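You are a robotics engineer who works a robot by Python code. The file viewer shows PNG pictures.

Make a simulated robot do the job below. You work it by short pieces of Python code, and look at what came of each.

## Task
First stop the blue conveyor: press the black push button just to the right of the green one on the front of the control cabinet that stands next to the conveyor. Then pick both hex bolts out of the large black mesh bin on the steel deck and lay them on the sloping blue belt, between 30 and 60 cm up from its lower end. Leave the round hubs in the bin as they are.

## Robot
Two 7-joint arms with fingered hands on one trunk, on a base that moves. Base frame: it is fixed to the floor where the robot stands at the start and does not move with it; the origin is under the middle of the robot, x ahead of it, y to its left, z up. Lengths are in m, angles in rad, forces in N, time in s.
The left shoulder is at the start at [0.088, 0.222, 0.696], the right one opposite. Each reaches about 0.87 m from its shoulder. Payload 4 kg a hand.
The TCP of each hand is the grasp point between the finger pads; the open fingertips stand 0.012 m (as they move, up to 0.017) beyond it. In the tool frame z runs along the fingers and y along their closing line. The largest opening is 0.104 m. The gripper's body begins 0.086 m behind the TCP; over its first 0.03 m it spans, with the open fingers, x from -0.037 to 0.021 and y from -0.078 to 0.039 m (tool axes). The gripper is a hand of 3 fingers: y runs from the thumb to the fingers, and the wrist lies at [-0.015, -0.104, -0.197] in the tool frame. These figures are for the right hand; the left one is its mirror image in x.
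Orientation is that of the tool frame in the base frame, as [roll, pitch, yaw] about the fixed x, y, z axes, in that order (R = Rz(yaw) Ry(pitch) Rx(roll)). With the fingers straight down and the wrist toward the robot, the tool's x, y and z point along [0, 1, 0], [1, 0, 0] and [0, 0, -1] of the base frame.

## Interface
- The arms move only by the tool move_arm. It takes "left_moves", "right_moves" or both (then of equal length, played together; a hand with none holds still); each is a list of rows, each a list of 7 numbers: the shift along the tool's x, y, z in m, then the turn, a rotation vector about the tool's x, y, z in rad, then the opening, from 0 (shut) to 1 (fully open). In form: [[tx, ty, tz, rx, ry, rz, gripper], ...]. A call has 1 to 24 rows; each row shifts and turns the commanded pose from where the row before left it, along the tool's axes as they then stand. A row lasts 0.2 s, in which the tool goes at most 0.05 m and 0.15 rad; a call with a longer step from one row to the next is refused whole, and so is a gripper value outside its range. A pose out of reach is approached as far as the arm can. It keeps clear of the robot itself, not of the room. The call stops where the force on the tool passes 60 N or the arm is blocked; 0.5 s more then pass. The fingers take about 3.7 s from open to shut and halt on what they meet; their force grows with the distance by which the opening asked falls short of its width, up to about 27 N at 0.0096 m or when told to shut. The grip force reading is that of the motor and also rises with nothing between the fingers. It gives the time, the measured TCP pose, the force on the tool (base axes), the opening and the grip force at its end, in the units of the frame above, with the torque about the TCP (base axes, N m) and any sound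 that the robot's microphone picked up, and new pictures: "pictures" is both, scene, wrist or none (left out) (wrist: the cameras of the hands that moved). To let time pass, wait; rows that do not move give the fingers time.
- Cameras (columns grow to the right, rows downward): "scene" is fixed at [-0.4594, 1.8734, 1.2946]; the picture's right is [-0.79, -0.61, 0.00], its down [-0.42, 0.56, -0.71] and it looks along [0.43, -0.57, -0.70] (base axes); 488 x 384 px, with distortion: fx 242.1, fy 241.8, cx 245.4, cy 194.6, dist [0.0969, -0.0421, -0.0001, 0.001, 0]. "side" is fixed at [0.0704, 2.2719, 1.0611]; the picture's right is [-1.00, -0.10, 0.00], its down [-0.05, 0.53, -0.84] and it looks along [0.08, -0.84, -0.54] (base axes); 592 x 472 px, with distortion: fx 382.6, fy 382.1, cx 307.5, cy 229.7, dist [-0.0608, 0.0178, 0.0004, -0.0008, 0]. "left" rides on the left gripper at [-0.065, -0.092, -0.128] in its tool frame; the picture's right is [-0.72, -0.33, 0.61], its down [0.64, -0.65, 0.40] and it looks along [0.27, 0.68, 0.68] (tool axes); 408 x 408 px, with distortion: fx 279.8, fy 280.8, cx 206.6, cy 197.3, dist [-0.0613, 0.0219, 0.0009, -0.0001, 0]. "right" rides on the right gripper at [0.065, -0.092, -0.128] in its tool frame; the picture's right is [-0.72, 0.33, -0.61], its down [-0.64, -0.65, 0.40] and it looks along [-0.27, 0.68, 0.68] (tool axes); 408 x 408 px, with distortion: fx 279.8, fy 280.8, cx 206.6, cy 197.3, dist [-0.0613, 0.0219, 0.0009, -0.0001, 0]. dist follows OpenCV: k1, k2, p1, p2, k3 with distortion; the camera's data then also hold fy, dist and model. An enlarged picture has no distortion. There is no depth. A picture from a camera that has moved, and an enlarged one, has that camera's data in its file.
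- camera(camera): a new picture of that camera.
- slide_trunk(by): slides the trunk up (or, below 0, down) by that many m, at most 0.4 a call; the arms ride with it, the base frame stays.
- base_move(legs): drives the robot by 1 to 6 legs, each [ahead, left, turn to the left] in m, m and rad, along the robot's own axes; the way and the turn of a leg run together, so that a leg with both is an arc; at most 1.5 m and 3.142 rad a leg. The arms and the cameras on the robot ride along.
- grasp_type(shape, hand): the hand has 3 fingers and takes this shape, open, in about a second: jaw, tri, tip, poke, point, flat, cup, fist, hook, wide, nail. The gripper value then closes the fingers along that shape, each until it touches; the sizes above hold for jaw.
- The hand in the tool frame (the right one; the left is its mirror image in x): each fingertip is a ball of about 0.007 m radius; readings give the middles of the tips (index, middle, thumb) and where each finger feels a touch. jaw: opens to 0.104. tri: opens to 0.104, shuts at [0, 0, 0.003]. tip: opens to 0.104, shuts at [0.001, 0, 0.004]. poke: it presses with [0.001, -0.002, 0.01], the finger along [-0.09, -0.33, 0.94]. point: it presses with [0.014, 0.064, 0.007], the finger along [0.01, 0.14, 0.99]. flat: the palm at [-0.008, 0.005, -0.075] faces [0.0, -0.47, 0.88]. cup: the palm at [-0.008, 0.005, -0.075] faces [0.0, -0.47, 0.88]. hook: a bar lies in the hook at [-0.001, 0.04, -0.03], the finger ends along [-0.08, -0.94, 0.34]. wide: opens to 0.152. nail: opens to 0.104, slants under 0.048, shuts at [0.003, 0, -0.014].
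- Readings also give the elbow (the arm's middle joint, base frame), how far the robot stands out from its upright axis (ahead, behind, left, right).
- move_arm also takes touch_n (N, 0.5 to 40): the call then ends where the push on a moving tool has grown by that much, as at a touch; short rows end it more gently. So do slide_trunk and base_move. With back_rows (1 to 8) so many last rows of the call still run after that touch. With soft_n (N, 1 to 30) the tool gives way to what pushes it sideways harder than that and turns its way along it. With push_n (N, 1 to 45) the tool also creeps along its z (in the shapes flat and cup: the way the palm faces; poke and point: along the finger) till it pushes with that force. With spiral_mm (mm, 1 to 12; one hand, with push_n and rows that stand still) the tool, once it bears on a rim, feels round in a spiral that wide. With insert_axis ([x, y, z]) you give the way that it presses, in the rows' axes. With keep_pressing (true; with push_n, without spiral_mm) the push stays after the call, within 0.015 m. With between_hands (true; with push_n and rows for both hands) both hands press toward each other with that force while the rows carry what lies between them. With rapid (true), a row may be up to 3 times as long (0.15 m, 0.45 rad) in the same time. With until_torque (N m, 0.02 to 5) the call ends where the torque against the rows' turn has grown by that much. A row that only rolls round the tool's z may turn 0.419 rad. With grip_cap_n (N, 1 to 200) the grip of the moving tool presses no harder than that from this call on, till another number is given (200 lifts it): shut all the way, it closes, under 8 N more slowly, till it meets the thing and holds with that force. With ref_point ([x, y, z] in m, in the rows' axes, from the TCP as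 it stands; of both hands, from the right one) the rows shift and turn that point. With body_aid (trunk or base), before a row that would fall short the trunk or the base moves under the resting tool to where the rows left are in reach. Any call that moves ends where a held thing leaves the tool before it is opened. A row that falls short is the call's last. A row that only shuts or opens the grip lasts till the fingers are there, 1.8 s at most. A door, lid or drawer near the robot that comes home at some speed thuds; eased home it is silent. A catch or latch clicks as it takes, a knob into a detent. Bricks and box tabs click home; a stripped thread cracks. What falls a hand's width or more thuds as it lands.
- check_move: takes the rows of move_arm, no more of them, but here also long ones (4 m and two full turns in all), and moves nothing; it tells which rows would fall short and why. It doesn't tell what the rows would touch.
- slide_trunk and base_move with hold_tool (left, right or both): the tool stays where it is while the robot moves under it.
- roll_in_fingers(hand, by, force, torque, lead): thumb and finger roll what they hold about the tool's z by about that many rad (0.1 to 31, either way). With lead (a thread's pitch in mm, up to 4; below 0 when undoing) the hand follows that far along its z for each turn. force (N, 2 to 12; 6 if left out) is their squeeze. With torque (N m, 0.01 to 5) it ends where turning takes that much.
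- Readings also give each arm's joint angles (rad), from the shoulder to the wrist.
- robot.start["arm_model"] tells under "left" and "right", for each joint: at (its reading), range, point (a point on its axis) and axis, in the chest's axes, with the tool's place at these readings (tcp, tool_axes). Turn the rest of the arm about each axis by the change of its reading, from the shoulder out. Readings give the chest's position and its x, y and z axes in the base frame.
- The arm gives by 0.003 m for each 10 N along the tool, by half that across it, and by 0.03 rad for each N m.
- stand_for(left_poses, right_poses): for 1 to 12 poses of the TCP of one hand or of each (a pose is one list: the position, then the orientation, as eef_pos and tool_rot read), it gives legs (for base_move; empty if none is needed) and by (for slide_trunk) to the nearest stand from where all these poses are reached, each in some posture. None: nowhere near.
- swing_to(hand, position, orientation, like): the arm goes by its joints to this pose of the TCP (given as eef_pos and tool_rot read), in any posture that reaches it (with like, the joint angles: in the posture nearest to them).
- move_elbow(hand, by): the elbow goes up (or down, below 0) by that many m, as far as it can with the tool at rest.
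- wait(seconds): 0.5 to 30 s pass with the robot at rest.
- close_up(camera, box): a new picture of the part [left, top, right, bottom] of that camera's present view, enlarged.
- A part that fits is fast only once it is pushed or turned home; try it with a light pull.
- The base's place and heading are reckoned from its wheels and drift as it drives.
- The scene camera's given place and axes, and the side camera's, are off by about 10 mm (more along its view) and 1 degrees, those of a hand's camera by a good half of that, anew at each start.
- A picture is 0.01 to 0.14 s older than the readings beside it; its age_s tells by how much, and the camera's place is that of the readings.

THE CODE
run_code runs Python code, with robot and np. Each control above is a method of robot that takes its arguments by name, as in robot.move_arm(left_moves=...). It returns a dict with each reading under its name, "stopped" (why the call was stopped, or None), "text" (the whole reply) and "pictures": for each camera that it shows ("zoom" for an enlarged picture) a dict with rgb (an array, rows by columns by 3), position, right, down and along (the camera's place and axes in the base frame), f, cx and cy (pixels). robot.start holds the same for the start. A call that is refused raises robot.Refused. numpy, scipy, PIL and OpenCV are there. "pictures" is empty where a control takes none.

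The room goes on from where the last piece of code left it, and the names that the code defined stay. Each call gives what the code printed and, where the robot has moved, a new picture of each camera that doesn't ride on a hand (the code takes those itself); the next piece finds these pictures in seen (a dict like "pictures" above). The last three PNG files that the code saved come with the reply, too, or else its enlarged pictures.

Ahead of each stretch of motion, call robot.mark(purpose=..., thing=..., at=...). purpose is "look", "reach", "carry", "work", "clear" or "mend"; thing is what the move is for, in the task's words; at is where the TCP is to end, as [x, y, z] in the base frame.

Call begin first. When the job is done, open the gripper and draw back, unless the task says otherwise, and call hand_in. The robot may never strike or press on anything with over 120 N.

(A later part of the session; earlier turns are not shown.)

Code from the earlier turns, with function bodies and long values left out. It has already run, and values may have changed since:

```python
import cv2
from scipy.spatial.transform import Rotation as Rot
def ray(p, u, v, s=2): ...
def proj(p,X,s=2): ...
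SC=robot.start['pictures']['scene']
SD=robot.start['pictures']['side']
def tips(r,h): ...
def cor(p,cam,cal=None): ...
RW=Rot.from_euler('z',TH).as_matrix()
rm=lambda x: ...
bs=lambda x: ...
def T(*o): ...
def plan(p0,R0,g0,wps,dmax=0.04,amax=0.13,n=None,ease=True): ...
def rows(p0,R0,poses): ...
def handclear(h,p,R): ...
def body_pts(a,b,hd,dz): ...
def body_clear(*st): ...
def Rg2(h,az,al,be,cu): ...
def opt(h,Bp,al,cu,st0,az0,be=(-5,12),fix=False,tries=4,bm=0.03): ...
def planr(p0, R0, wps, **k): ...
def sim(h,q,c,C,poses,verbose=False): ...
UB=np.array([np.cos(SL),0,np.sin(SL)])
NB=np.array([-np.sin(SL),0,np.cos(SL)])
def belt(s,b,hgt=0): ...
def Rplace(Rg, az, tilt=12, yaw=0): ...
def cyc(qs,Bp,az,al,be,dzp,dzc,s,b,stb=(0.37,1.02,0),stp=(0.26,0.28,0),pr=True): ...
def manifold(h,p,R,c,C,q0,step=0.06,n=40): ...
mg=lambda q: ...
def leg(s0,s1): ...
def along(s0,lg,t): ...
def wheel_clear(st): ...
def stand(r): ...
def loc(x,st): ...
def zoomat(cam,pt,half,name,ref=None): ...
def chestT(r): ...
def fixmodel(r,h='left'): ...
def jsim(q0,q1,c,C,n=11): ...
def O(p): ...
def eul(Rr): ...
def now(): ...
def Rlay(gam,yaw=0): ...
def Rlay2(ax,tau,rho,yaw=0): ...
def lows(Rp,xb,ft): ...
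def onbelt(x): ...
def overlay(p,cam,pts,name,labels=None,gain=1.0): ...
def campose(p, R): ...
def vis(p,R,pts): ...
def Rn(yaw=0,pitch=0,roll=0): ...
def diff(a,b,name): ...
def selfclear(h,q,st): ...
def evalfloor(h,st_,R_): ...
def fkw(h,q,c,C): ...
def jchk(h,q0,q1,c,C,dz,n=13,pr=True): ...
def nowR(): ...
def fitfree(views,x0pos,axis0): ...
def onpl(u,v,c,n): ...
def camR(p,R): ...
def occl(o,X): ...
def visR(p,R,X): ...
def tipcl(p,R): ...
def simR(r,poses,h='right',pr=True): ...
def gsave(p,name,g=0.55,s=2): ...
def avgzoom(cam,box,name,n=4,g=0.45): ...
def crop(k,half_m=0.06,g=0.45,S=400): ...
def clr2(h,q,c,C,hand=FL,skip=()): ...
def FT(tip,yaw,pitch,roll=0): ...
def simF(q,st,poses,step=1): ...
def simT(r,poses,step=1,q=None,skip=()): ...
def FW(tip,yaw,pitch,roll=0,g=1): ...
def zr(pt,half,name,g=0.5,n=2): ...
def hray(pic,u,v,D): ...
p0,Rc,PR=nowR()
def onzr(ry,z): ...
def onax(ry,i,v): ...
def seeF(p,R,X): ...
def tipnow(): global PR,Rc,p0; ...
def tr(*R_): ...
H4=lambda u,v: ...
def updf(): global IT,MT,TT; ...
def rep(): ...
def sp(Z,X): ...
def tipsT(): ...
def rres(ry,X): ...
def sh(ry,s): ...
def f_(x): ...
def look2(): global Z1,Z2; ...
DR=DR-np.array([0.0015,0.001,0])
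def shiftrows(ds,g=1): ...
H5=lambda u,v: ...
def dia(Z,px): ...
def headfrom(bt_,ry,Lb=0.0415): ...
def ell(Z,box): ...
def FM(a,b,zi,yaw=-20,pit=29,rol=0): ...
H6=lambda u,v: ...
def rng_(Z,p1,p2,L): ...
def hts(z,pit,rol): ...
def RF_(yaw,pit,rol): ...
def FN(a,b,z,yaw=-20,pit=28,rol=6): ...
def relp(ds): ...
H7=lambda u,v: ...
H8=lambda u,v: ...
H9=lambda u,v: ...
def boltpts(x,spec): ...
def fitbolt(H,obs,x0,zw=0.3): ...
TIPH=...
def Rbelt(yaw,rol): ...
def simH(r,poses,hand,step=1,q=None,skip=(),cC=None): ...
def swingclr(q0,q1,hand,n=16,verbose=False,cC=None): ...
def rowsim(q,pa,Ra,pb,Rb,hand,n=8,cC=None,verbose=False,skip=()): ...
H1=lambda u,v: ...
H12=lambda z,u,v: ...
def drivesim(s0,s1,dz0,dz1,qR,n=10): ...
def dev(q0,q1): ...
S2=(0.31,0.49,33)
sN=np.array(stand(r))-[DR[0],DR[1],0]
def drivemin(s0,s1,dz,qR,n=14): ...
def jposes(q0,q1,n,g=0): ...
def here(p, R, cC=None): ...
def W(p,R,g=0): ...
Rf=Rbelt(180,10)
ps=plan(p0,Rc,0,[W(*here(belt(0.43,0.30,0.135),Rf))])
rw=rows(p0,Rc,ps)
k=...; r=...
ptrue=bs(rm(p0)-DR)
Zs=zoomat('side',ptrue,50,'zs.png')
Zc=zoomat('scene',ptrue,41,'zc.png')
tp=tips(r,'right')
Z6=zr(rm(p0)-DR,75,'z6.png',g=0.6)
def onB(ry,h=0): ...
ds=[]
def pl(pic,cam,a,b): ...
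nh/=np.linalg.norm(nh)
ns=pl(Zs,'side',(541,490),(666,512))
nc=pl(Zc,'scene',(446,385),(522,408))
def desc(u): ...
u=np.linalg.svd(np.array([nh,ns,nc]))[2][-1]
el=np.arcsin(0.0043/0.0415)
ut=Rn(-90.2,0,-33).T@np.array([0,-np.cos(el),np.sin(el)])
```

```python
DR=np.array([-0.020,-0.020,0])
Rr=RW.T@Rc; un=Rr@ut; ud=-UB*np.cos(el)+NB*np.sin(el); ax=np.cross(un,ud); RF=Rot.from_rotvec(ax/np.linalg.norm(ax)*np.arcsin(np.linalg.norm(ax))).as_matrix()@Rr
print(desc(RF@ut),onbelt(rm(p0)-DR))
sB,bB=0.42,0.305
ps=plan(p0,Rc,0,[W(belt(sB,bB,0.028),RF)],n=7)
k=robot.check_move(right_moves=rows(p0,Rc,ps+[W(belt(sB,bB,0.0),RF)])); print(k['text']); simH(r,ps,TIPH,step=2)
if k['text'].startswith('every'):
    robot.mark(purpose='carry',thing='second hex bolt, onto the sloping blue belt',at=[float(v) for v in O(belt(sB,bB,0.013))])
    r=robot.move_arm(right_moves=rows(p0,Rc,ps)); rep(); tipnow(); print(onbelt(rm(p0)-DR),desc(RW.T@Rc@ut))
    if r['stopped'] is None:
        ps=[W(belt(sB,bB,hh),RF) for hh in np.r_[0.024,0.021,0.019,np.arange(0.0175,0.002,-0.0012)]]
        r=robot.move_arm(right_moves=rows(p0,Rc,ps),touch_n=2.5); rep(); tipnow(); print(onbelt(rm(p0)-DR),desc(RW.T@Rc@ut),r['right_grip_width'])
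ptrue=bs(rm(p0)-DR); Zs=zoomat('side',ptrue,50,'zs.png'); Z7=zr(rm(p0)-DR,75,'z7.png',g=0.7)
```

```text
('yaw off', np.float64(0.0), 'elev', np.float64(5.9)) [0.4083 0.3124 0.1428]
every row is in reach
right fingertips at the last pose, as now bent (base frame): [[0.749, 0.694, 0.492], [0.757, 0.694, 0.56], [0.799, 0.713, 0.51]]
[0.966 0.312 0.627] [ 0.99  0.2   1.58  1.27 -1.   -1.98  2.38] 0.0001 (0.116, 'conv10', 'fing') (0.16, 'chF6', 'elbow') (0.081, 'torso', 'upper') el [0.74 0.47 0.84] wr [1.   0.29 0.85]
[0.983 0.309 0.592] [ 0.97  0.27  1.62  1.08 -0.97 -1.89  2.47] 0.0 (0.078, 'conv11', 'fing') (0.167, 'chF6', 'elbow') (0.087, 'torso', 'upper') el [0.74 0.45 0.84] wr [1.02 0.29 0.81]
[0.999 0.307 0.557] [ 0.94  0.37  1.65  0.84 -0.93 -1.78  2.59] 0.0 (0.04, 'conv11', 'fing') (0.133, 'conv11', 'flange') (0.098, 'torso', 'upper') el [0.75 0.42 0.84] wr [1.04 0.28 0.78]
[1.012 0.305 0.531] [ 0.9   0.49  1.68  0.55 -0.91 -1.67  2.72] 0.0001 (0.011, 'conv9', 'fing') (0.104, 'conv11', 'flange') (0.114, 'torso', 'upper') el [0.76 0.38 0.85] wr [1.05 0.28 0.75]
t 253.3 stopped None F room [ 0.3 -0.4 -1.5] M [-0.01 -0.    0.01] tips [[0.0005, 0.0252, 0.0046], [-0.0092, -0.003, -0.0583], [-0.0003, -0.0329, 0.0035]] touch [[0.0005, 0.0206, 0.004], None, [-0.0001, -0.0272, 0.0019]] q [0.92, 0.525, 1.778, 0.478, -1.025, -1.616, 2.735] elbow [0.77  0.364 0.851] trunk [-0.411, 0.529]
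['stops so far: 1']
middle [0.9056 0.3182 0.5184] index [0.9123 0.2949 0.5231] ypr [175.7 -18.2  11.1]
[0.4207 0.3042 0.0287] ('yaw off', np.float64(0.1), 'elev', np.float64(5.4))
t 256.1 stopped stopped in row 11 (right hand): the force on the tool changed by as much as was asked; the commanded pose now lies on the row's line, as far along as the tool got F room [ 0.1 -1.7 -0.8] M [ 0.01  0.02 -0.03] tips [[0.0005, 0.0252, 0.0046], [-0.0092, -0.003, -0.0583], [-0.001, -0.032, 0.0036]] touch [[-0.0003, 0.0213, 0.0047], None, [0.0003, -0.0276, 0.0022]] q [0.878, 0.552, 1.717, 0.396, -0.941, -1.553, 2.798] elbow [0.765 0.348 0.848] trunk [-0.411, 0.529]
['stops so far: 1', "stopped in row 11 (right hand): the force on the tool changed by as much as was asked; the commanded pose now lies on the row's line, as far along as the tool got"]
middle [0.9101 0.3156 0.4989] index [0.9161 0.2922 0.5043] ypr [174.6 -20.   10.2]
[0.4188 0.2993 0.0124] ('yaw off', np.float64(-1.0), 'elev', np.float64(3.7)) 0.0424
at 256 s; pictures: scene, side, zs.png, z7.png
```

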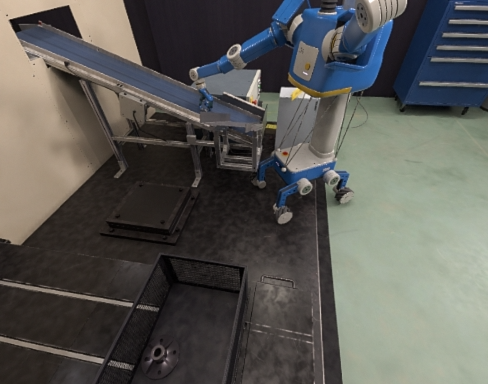

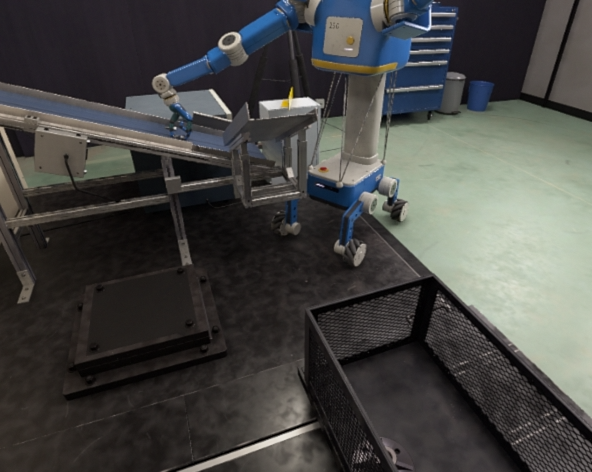

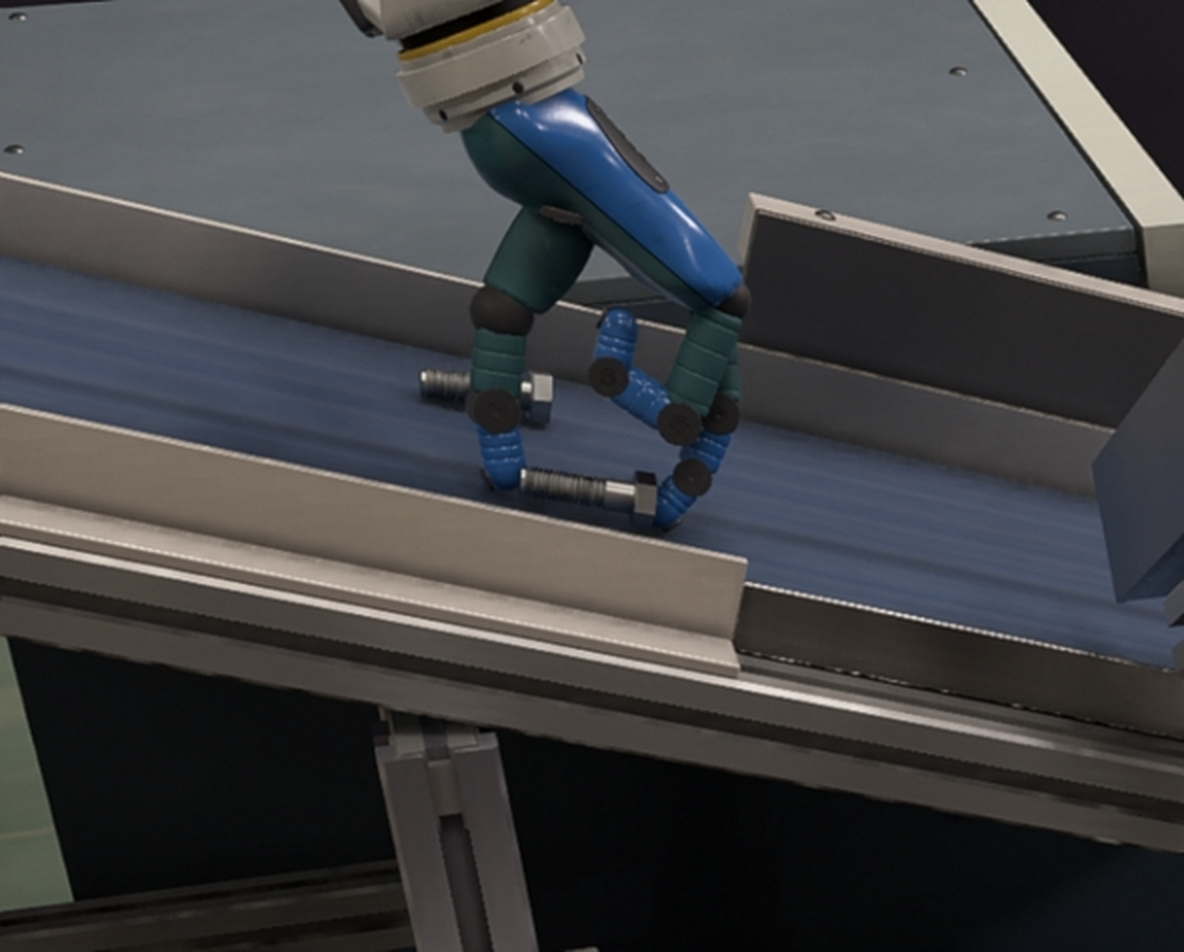

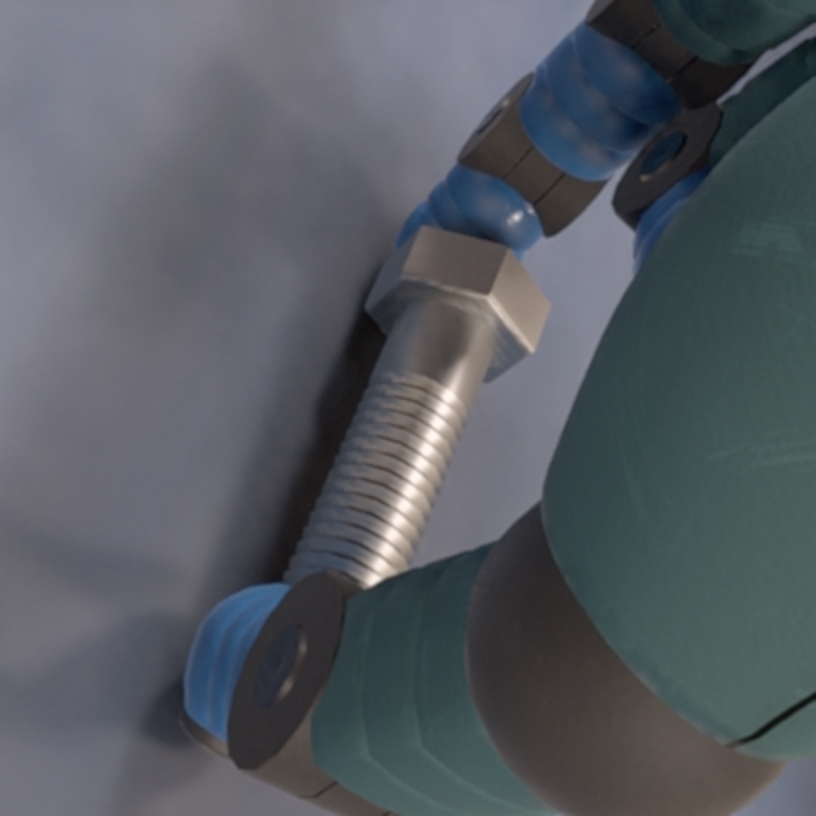

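```python
u,v=proj(cor(SD,'side'),ptrue,1)[0]
Zs=avgzoom('side',[int(u-22),int(v-20),int(u+22),int(v+15)],'zs.png',n=3,g=0.6)
u,v=proj(cor(SC,'scene'),ptrue,1)[0]
Zc=avgzoom('scene',[int(u-16),int(v-15),int(u+16),int(v+10)],'zc.png',n=3,g=0.6)
print([onbelt(rm(t)-DR) for t in tips(r,'right')])
```

```text
[array([0.3941, 0.3016, 0.0064]), array([0.4216, 0.2996, 0.0703]), array([0.4512, 0.2978, 0.0082])]
at 256 s; pictures: zs.png, zc.png
```

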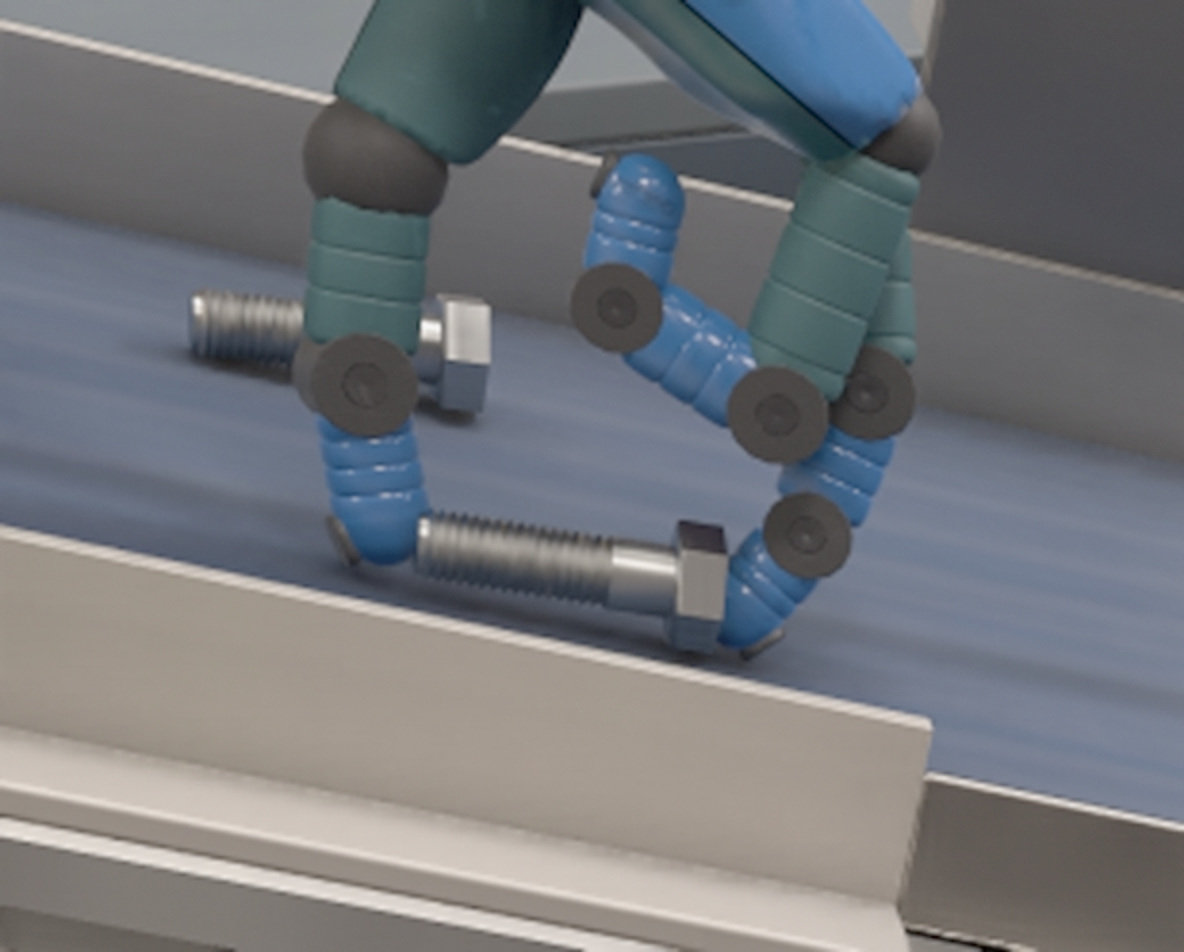

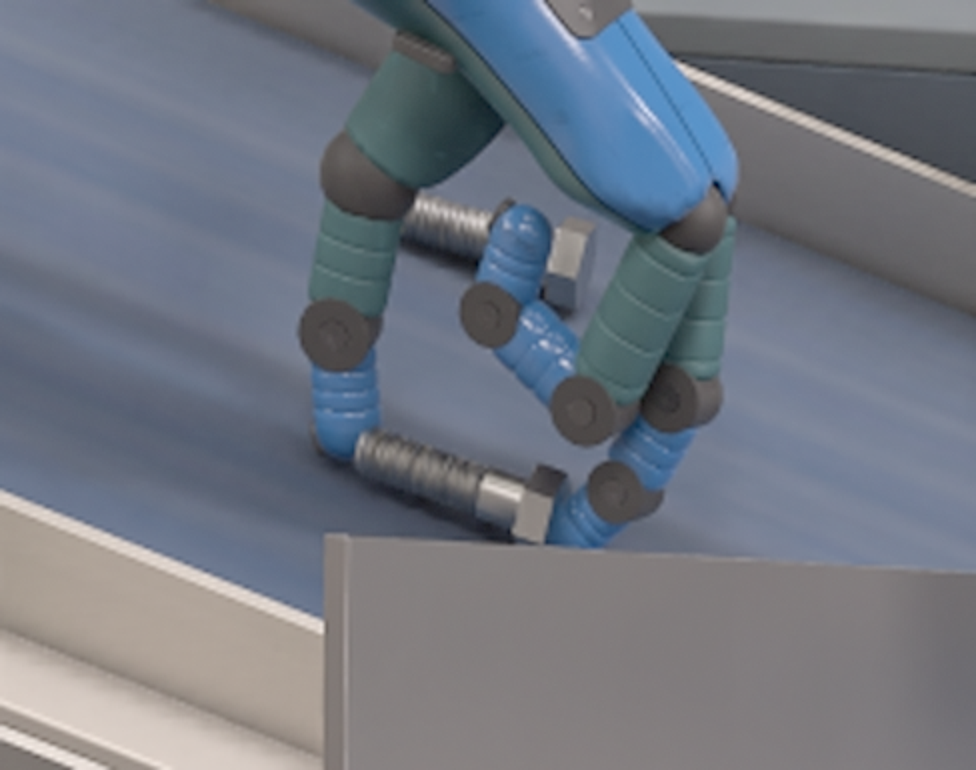

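```python
robot.mark(purpose='clear',thing='second hex bolt on the belt',at=[float(v) for v in O(belt(0.42,0.30,0.14))])
r=robot.move_arm(right_moves=[[0,0,0,0,0,0,float(g)] for g in (0.38,0.41,0.44,0.47,0.50,0.54,0.58,0.62)]); rep(); print(r['right_grip_width'])
tipnow(); print(onbelt(rm(p0)-DR))
u,v=proj(cor(SD,'side'),ptrue,1)[0]; boxS=[int(u-22),int(v-20),int(u+22),int(v+15)]
Zs=avgzoom('side',boxS,'zs.png',n=1,g=0.6); Z8=zr(rm(p0)-DR,90,'z8.png',g=0.7,n=1)
```

```text
t 258.7 stopped None F room [0.  0.8 0.3] M [ 0.01 -0.02 -0.02] tips [[-0.0002, 0.0402, 0.003], [-0.0091, -0.0033, -0.0466], [0.0001, -0.0395, 0.0021]] touch None q [0.878, 0.55, 1.717, 0.398, -0.941, -1.553, 2.798] elbow [0.766 0.345 0.849] trunk [-0.411, 0.529]
['stops so far: 1']
0.0632
middle [0.9102 0.3158 0.4987] index [0.9162 0.2924 0.504 ] ypr [174.6 -20.   10.2]
[0.4189 0.2995 0.0121]
at 259 s; pictures: scene, side, zs.png, z8.png
```

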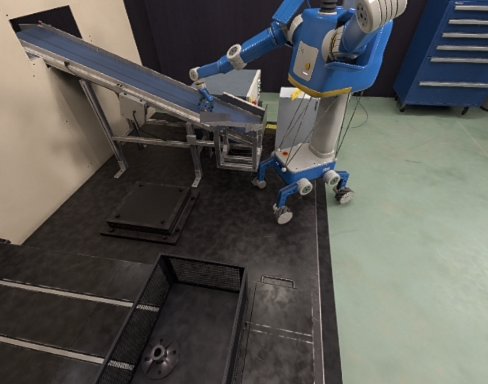

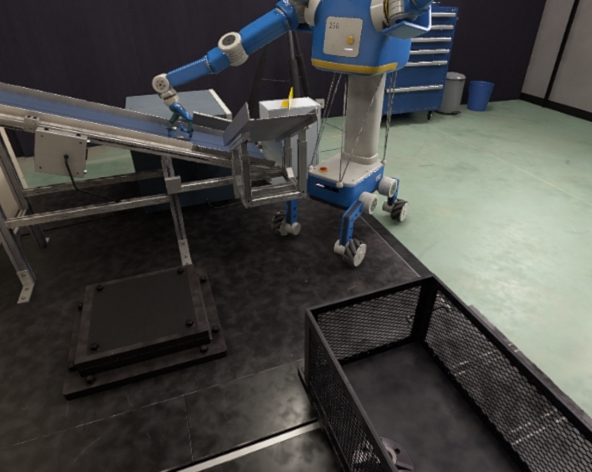

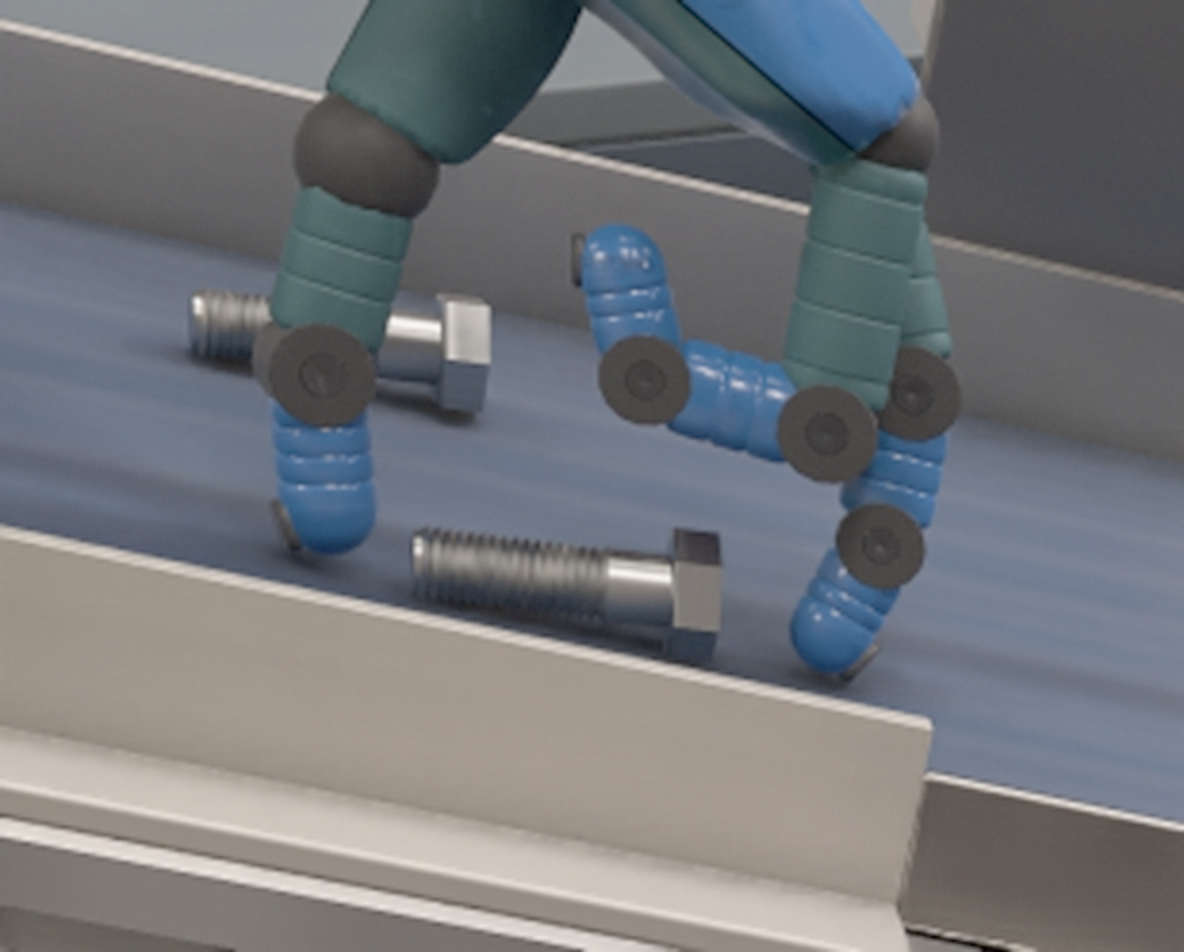

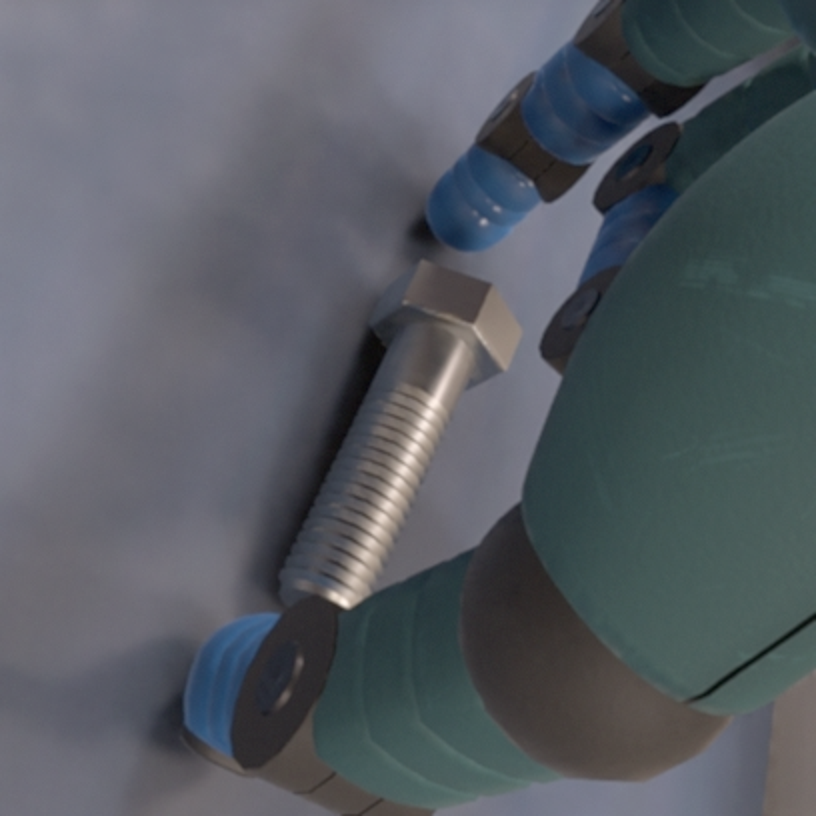

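```python
Rr=RW.T@Rc; Rup=Rot.from_euler('y',15,degrees=True).as_matrix()@Rr
best=None
for Ru in (Rr,Rup):
    ps=[W(belt(0.419,0.2995,0.018),Rr,0.64),W(belt(0.419,0.2995,0.03),Rr,0.68)]
    ps+=plan(ps[-1][0],ps[-1][1],0.68,[W(belt(0.425,0.30,0.09),Rr,0.85),W(belt(0.45,0.30,0.21),Ru,1.0)],n=8)
    k=robot.check_move(right_moves=rows(p0,Rc,ps)); print(k['text'])
    if k['text'].startswith('every'): best=ps; break
if best:
    simH(r,best,TIPH,step=3)
    robot.mark(purpose='clear',thing='second hex bolt on the belt',at=[float(v) for v in best[-1][0]])
    rw=rows(p0,Rc,best)
    r=robot.move_arm(right_moves=rw,left_moves=[[0,0,0,0,0,0,max(0.65,x[6])] for x in rw]); rep(); print(r['right_grip_width'],r['left_grip_width'])
    tipnow(); print(onbelt(rm(p0)-DR))
Zs=avgzoom('side',boxS,'zs.png',n=1,g=0.6)
u,v=proj(cor(SC,'scene'),ptrue,1)[0]; boxC=[int(u-16),int(v-15),int(u+16),int(v+10)]
Zc=avgzoom('scene',boxC,'zc.png',n=1,g=0.6)
```

```text
every row is in reach
right fingertips at the last pose, as now bent (base frame): [[0.703, 0.668, 0.696], [0.726, 0.677, 0.759], [0.773, 0.695, 0.722]]
[1.014 0.3   0.521] [ 0.9   0.47  1.72  0.59 -0.94 -1.62  2.7 ] 0.0 (-0.0, 'conv9', 'fing') (0.096, 'conv11', 'flange') (0.11, 'torso', 'upper') el [0.76 0.38 0.85] wr [1.04 0.28 0.74]
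[1.   0.3  0.57] [ 0.97  0.34  1.69  0.94 -0.97 -1.78  2.56] 0.0 (0.051, 'conv9', 'fing') (0.147, 'conv11', 'flange') (0.096, 'torso', 'upper') el [0.75 0.43 0.85] wr [1.03 0.28 0.79]
[0.986 0.3   0.647] [ 1.05  0.27  1.62  1.21 -1.05 -1.97  2.44] 0.0 (0.128, 'conv11', 'fing') (0.174, 'chF6', 'elbow') (0.094, 'torso', 'upper') el [0.75 0.46 0.86] wr [1.01 0.28 0.87]
[0.979 0.3   0.713] [ 1.23  0.28  1.71  1.33 -1.3  -1.98  2.32] 0.0 (0.188, 'chF1', 'fing') (0.199, 'chF7', 'elbow') (0.106, 'torso', 'upper') el [0.77 0.49 0.92] wr [1.01 0.28 0.93]
t 261.9 stopped None F room [-0.1  0.5  0.5] M [ 0.01 -0.02  0.01] tips [[0.0004, 0.0575, 0.0025], [-0.0091, -0.0033, -0.0466], [0.0007, -0.0585, 0.0024]] touch None q [1.4, 0.353, 1.979, 1.253, -1.56, -1.784, 2.344] elbow [0.786 0.481 0.963] trunk [-0.411, 0.529]
['stops so far: 1']
0.0959 0.1011
middle [0.8784 0.3174 0.6966] index [0.8844 0.2939 0.7017] ypr [174.4 -19.   10.3]
[0.4545 0.3007 0.2075]
at 263 s; pictures: scene, side, zs.png, zc.png
```

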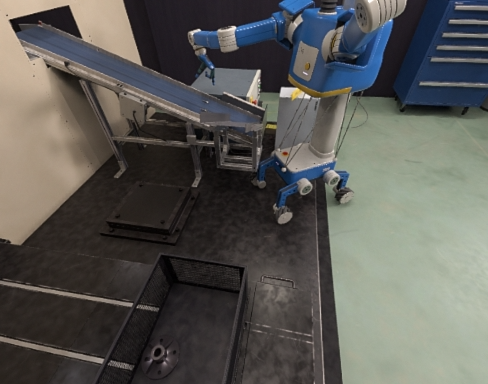

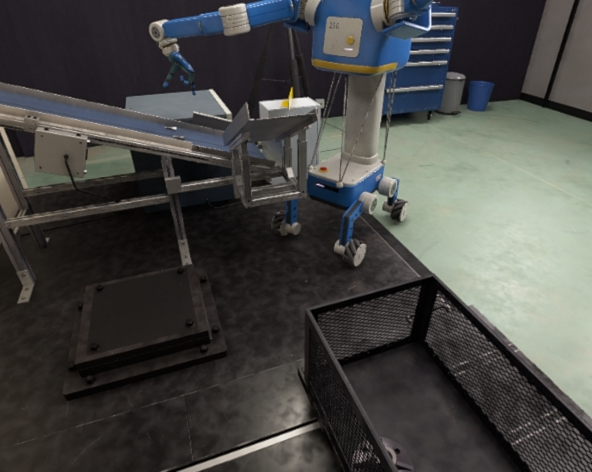

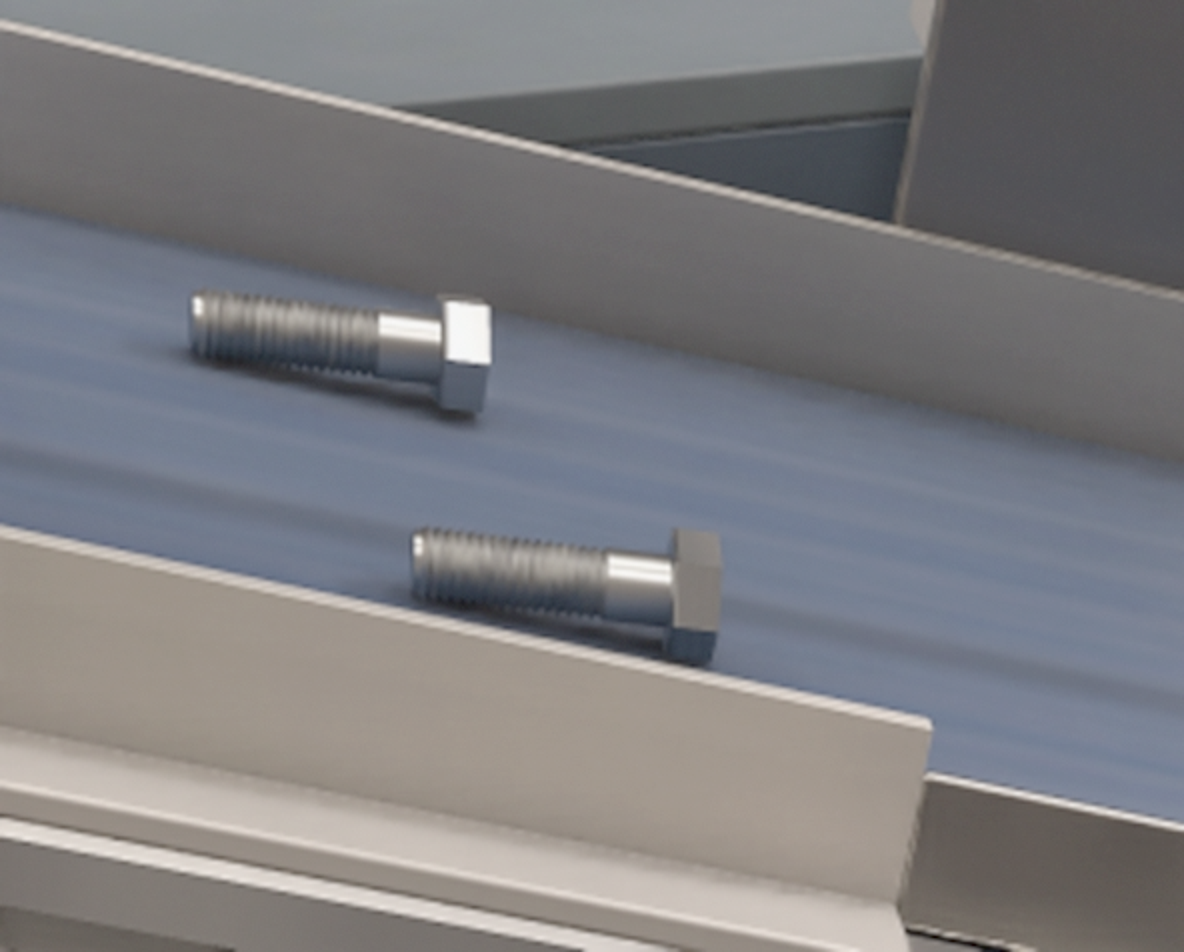

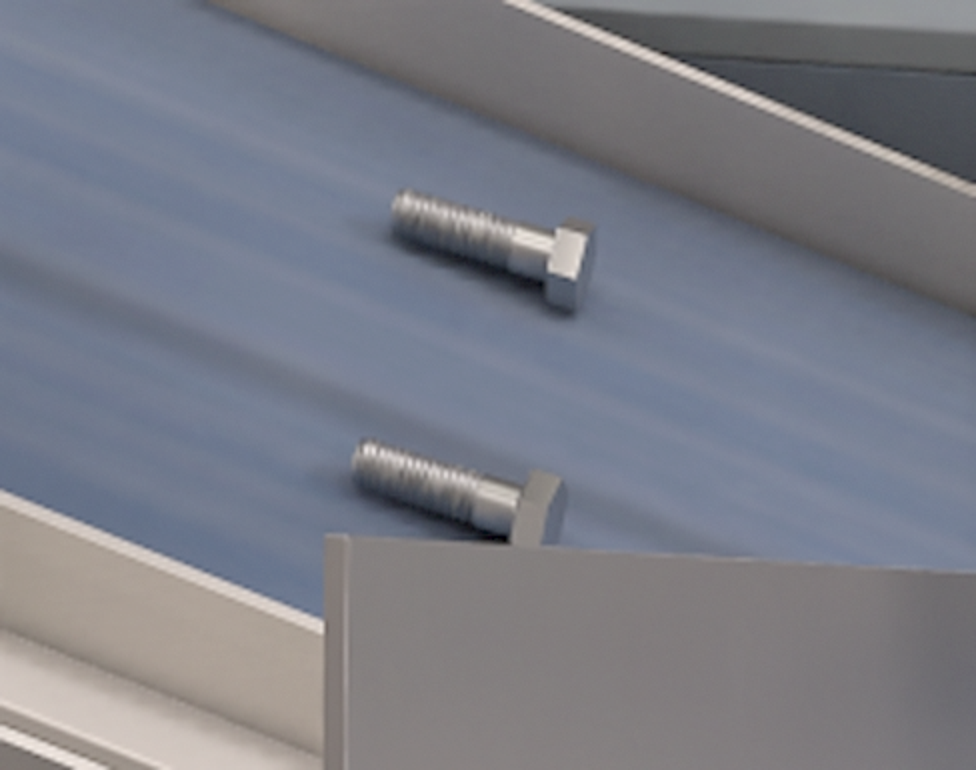

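```python
for nm,pairs in (('bolt1',(((194,324),(398,213)),((487,356),(586,268)))),('bolt2',(((415,564),(358,464)),((719,598),(553,521))))):
    print(nm,[onbelt(T(('side',Zs,*a1),('scene',Zc,*a2))[0]) for a1,a2 in pairs])
Zs2=avgzoom('side',boxS,'zs.png',n=1,g=0.6)
print('shift px',cv2.phaseCorrelate(Zs['rgb'].mean(2)[240:350,190:380],Zs2['rgb'].mean(2)[240:350,190:380]))
Zb=avgzoom('scene',[85,245,261,384],'bin.png',n=1,g=0.6)
tipnow(); gsave(PR,'right_now.png',0.8)
```

```text
bolt1 [array([0.4745, 0.1928, 0.0063]), array([0.4273, 0.1936, 0.0121])]
bolt2 [array([0.447 , 0.3071, 0.0066]), array([0.4   , 0.3081, 0.0121])]
shift px ((-0.01683231885566272, -0.04320992121400735), 0.9922478723750324)
middle [0.8783 0.3173 0.6966] index [0.8843 0.2938 0.7018] ypr [174.4 -19.1  10.3]
at 266 s; pictures: zs.png, bin.png, right_now.png
```

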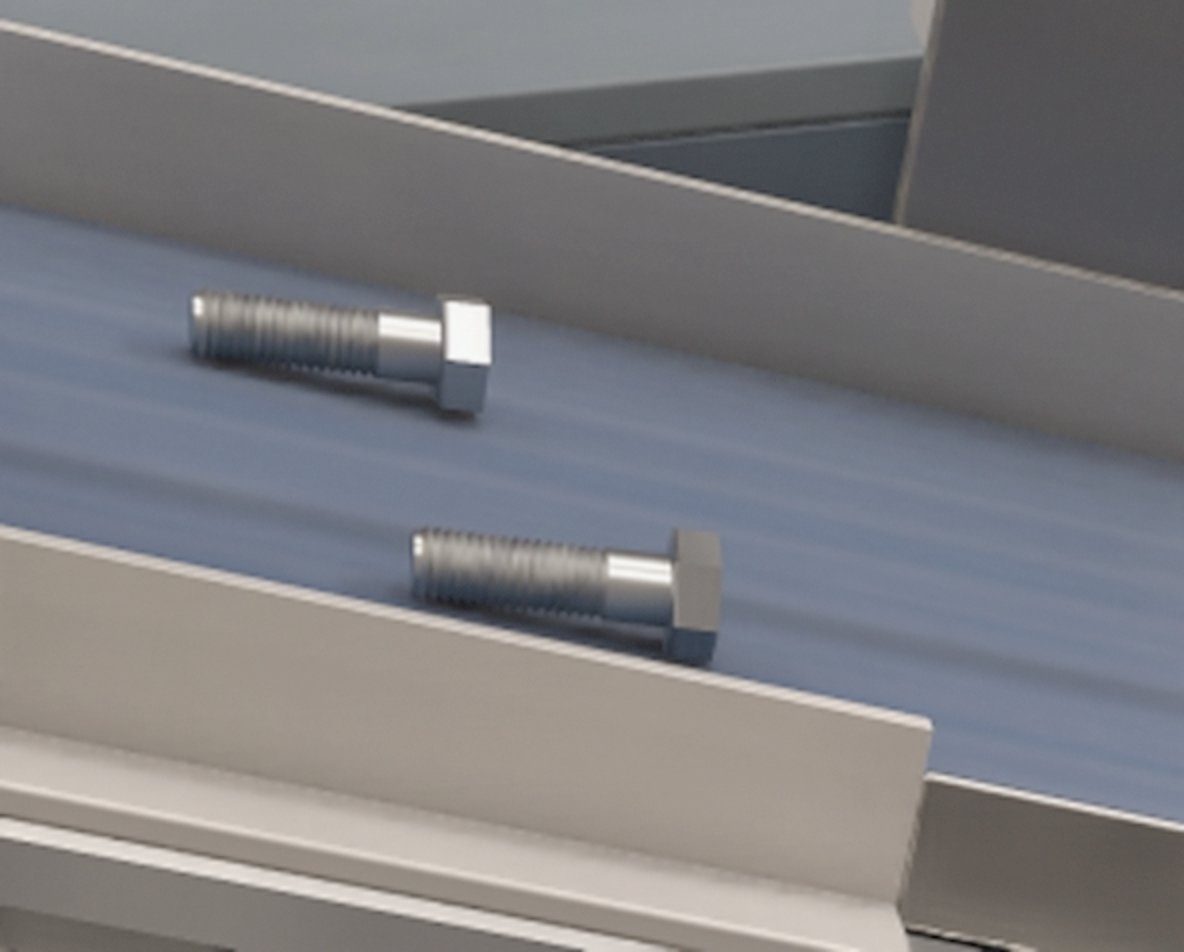

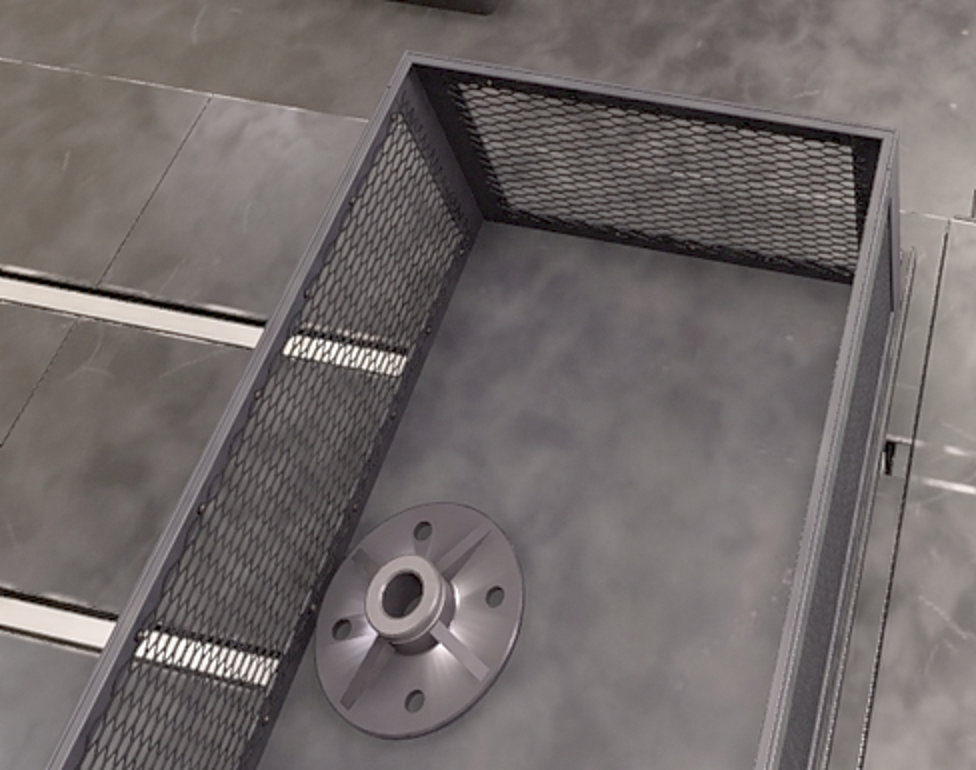

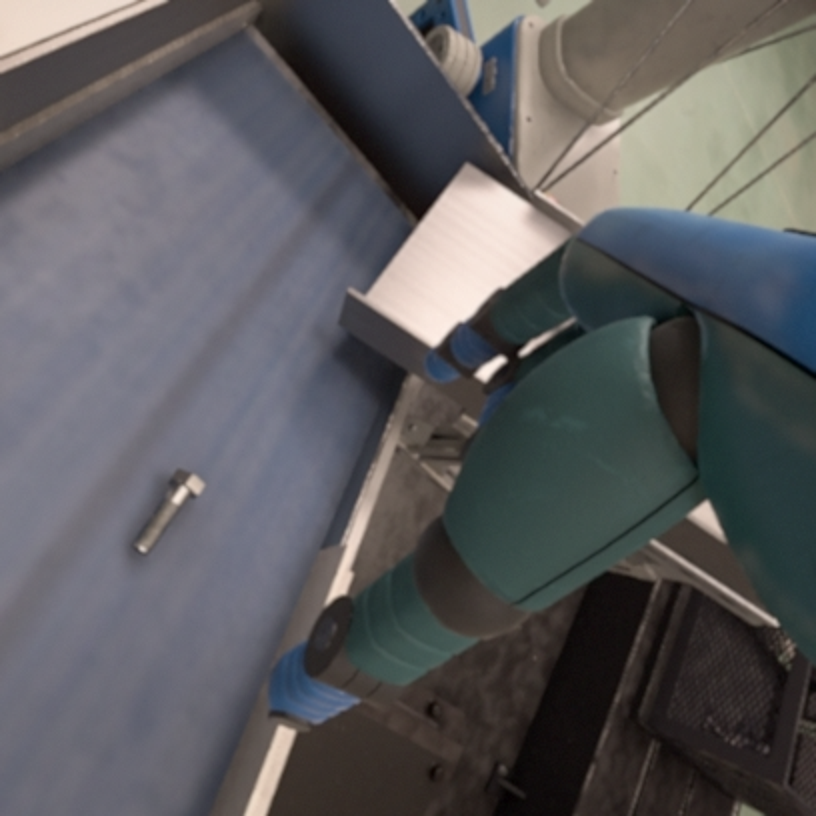

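Request:
hand_in()

```text
Handed in.
```

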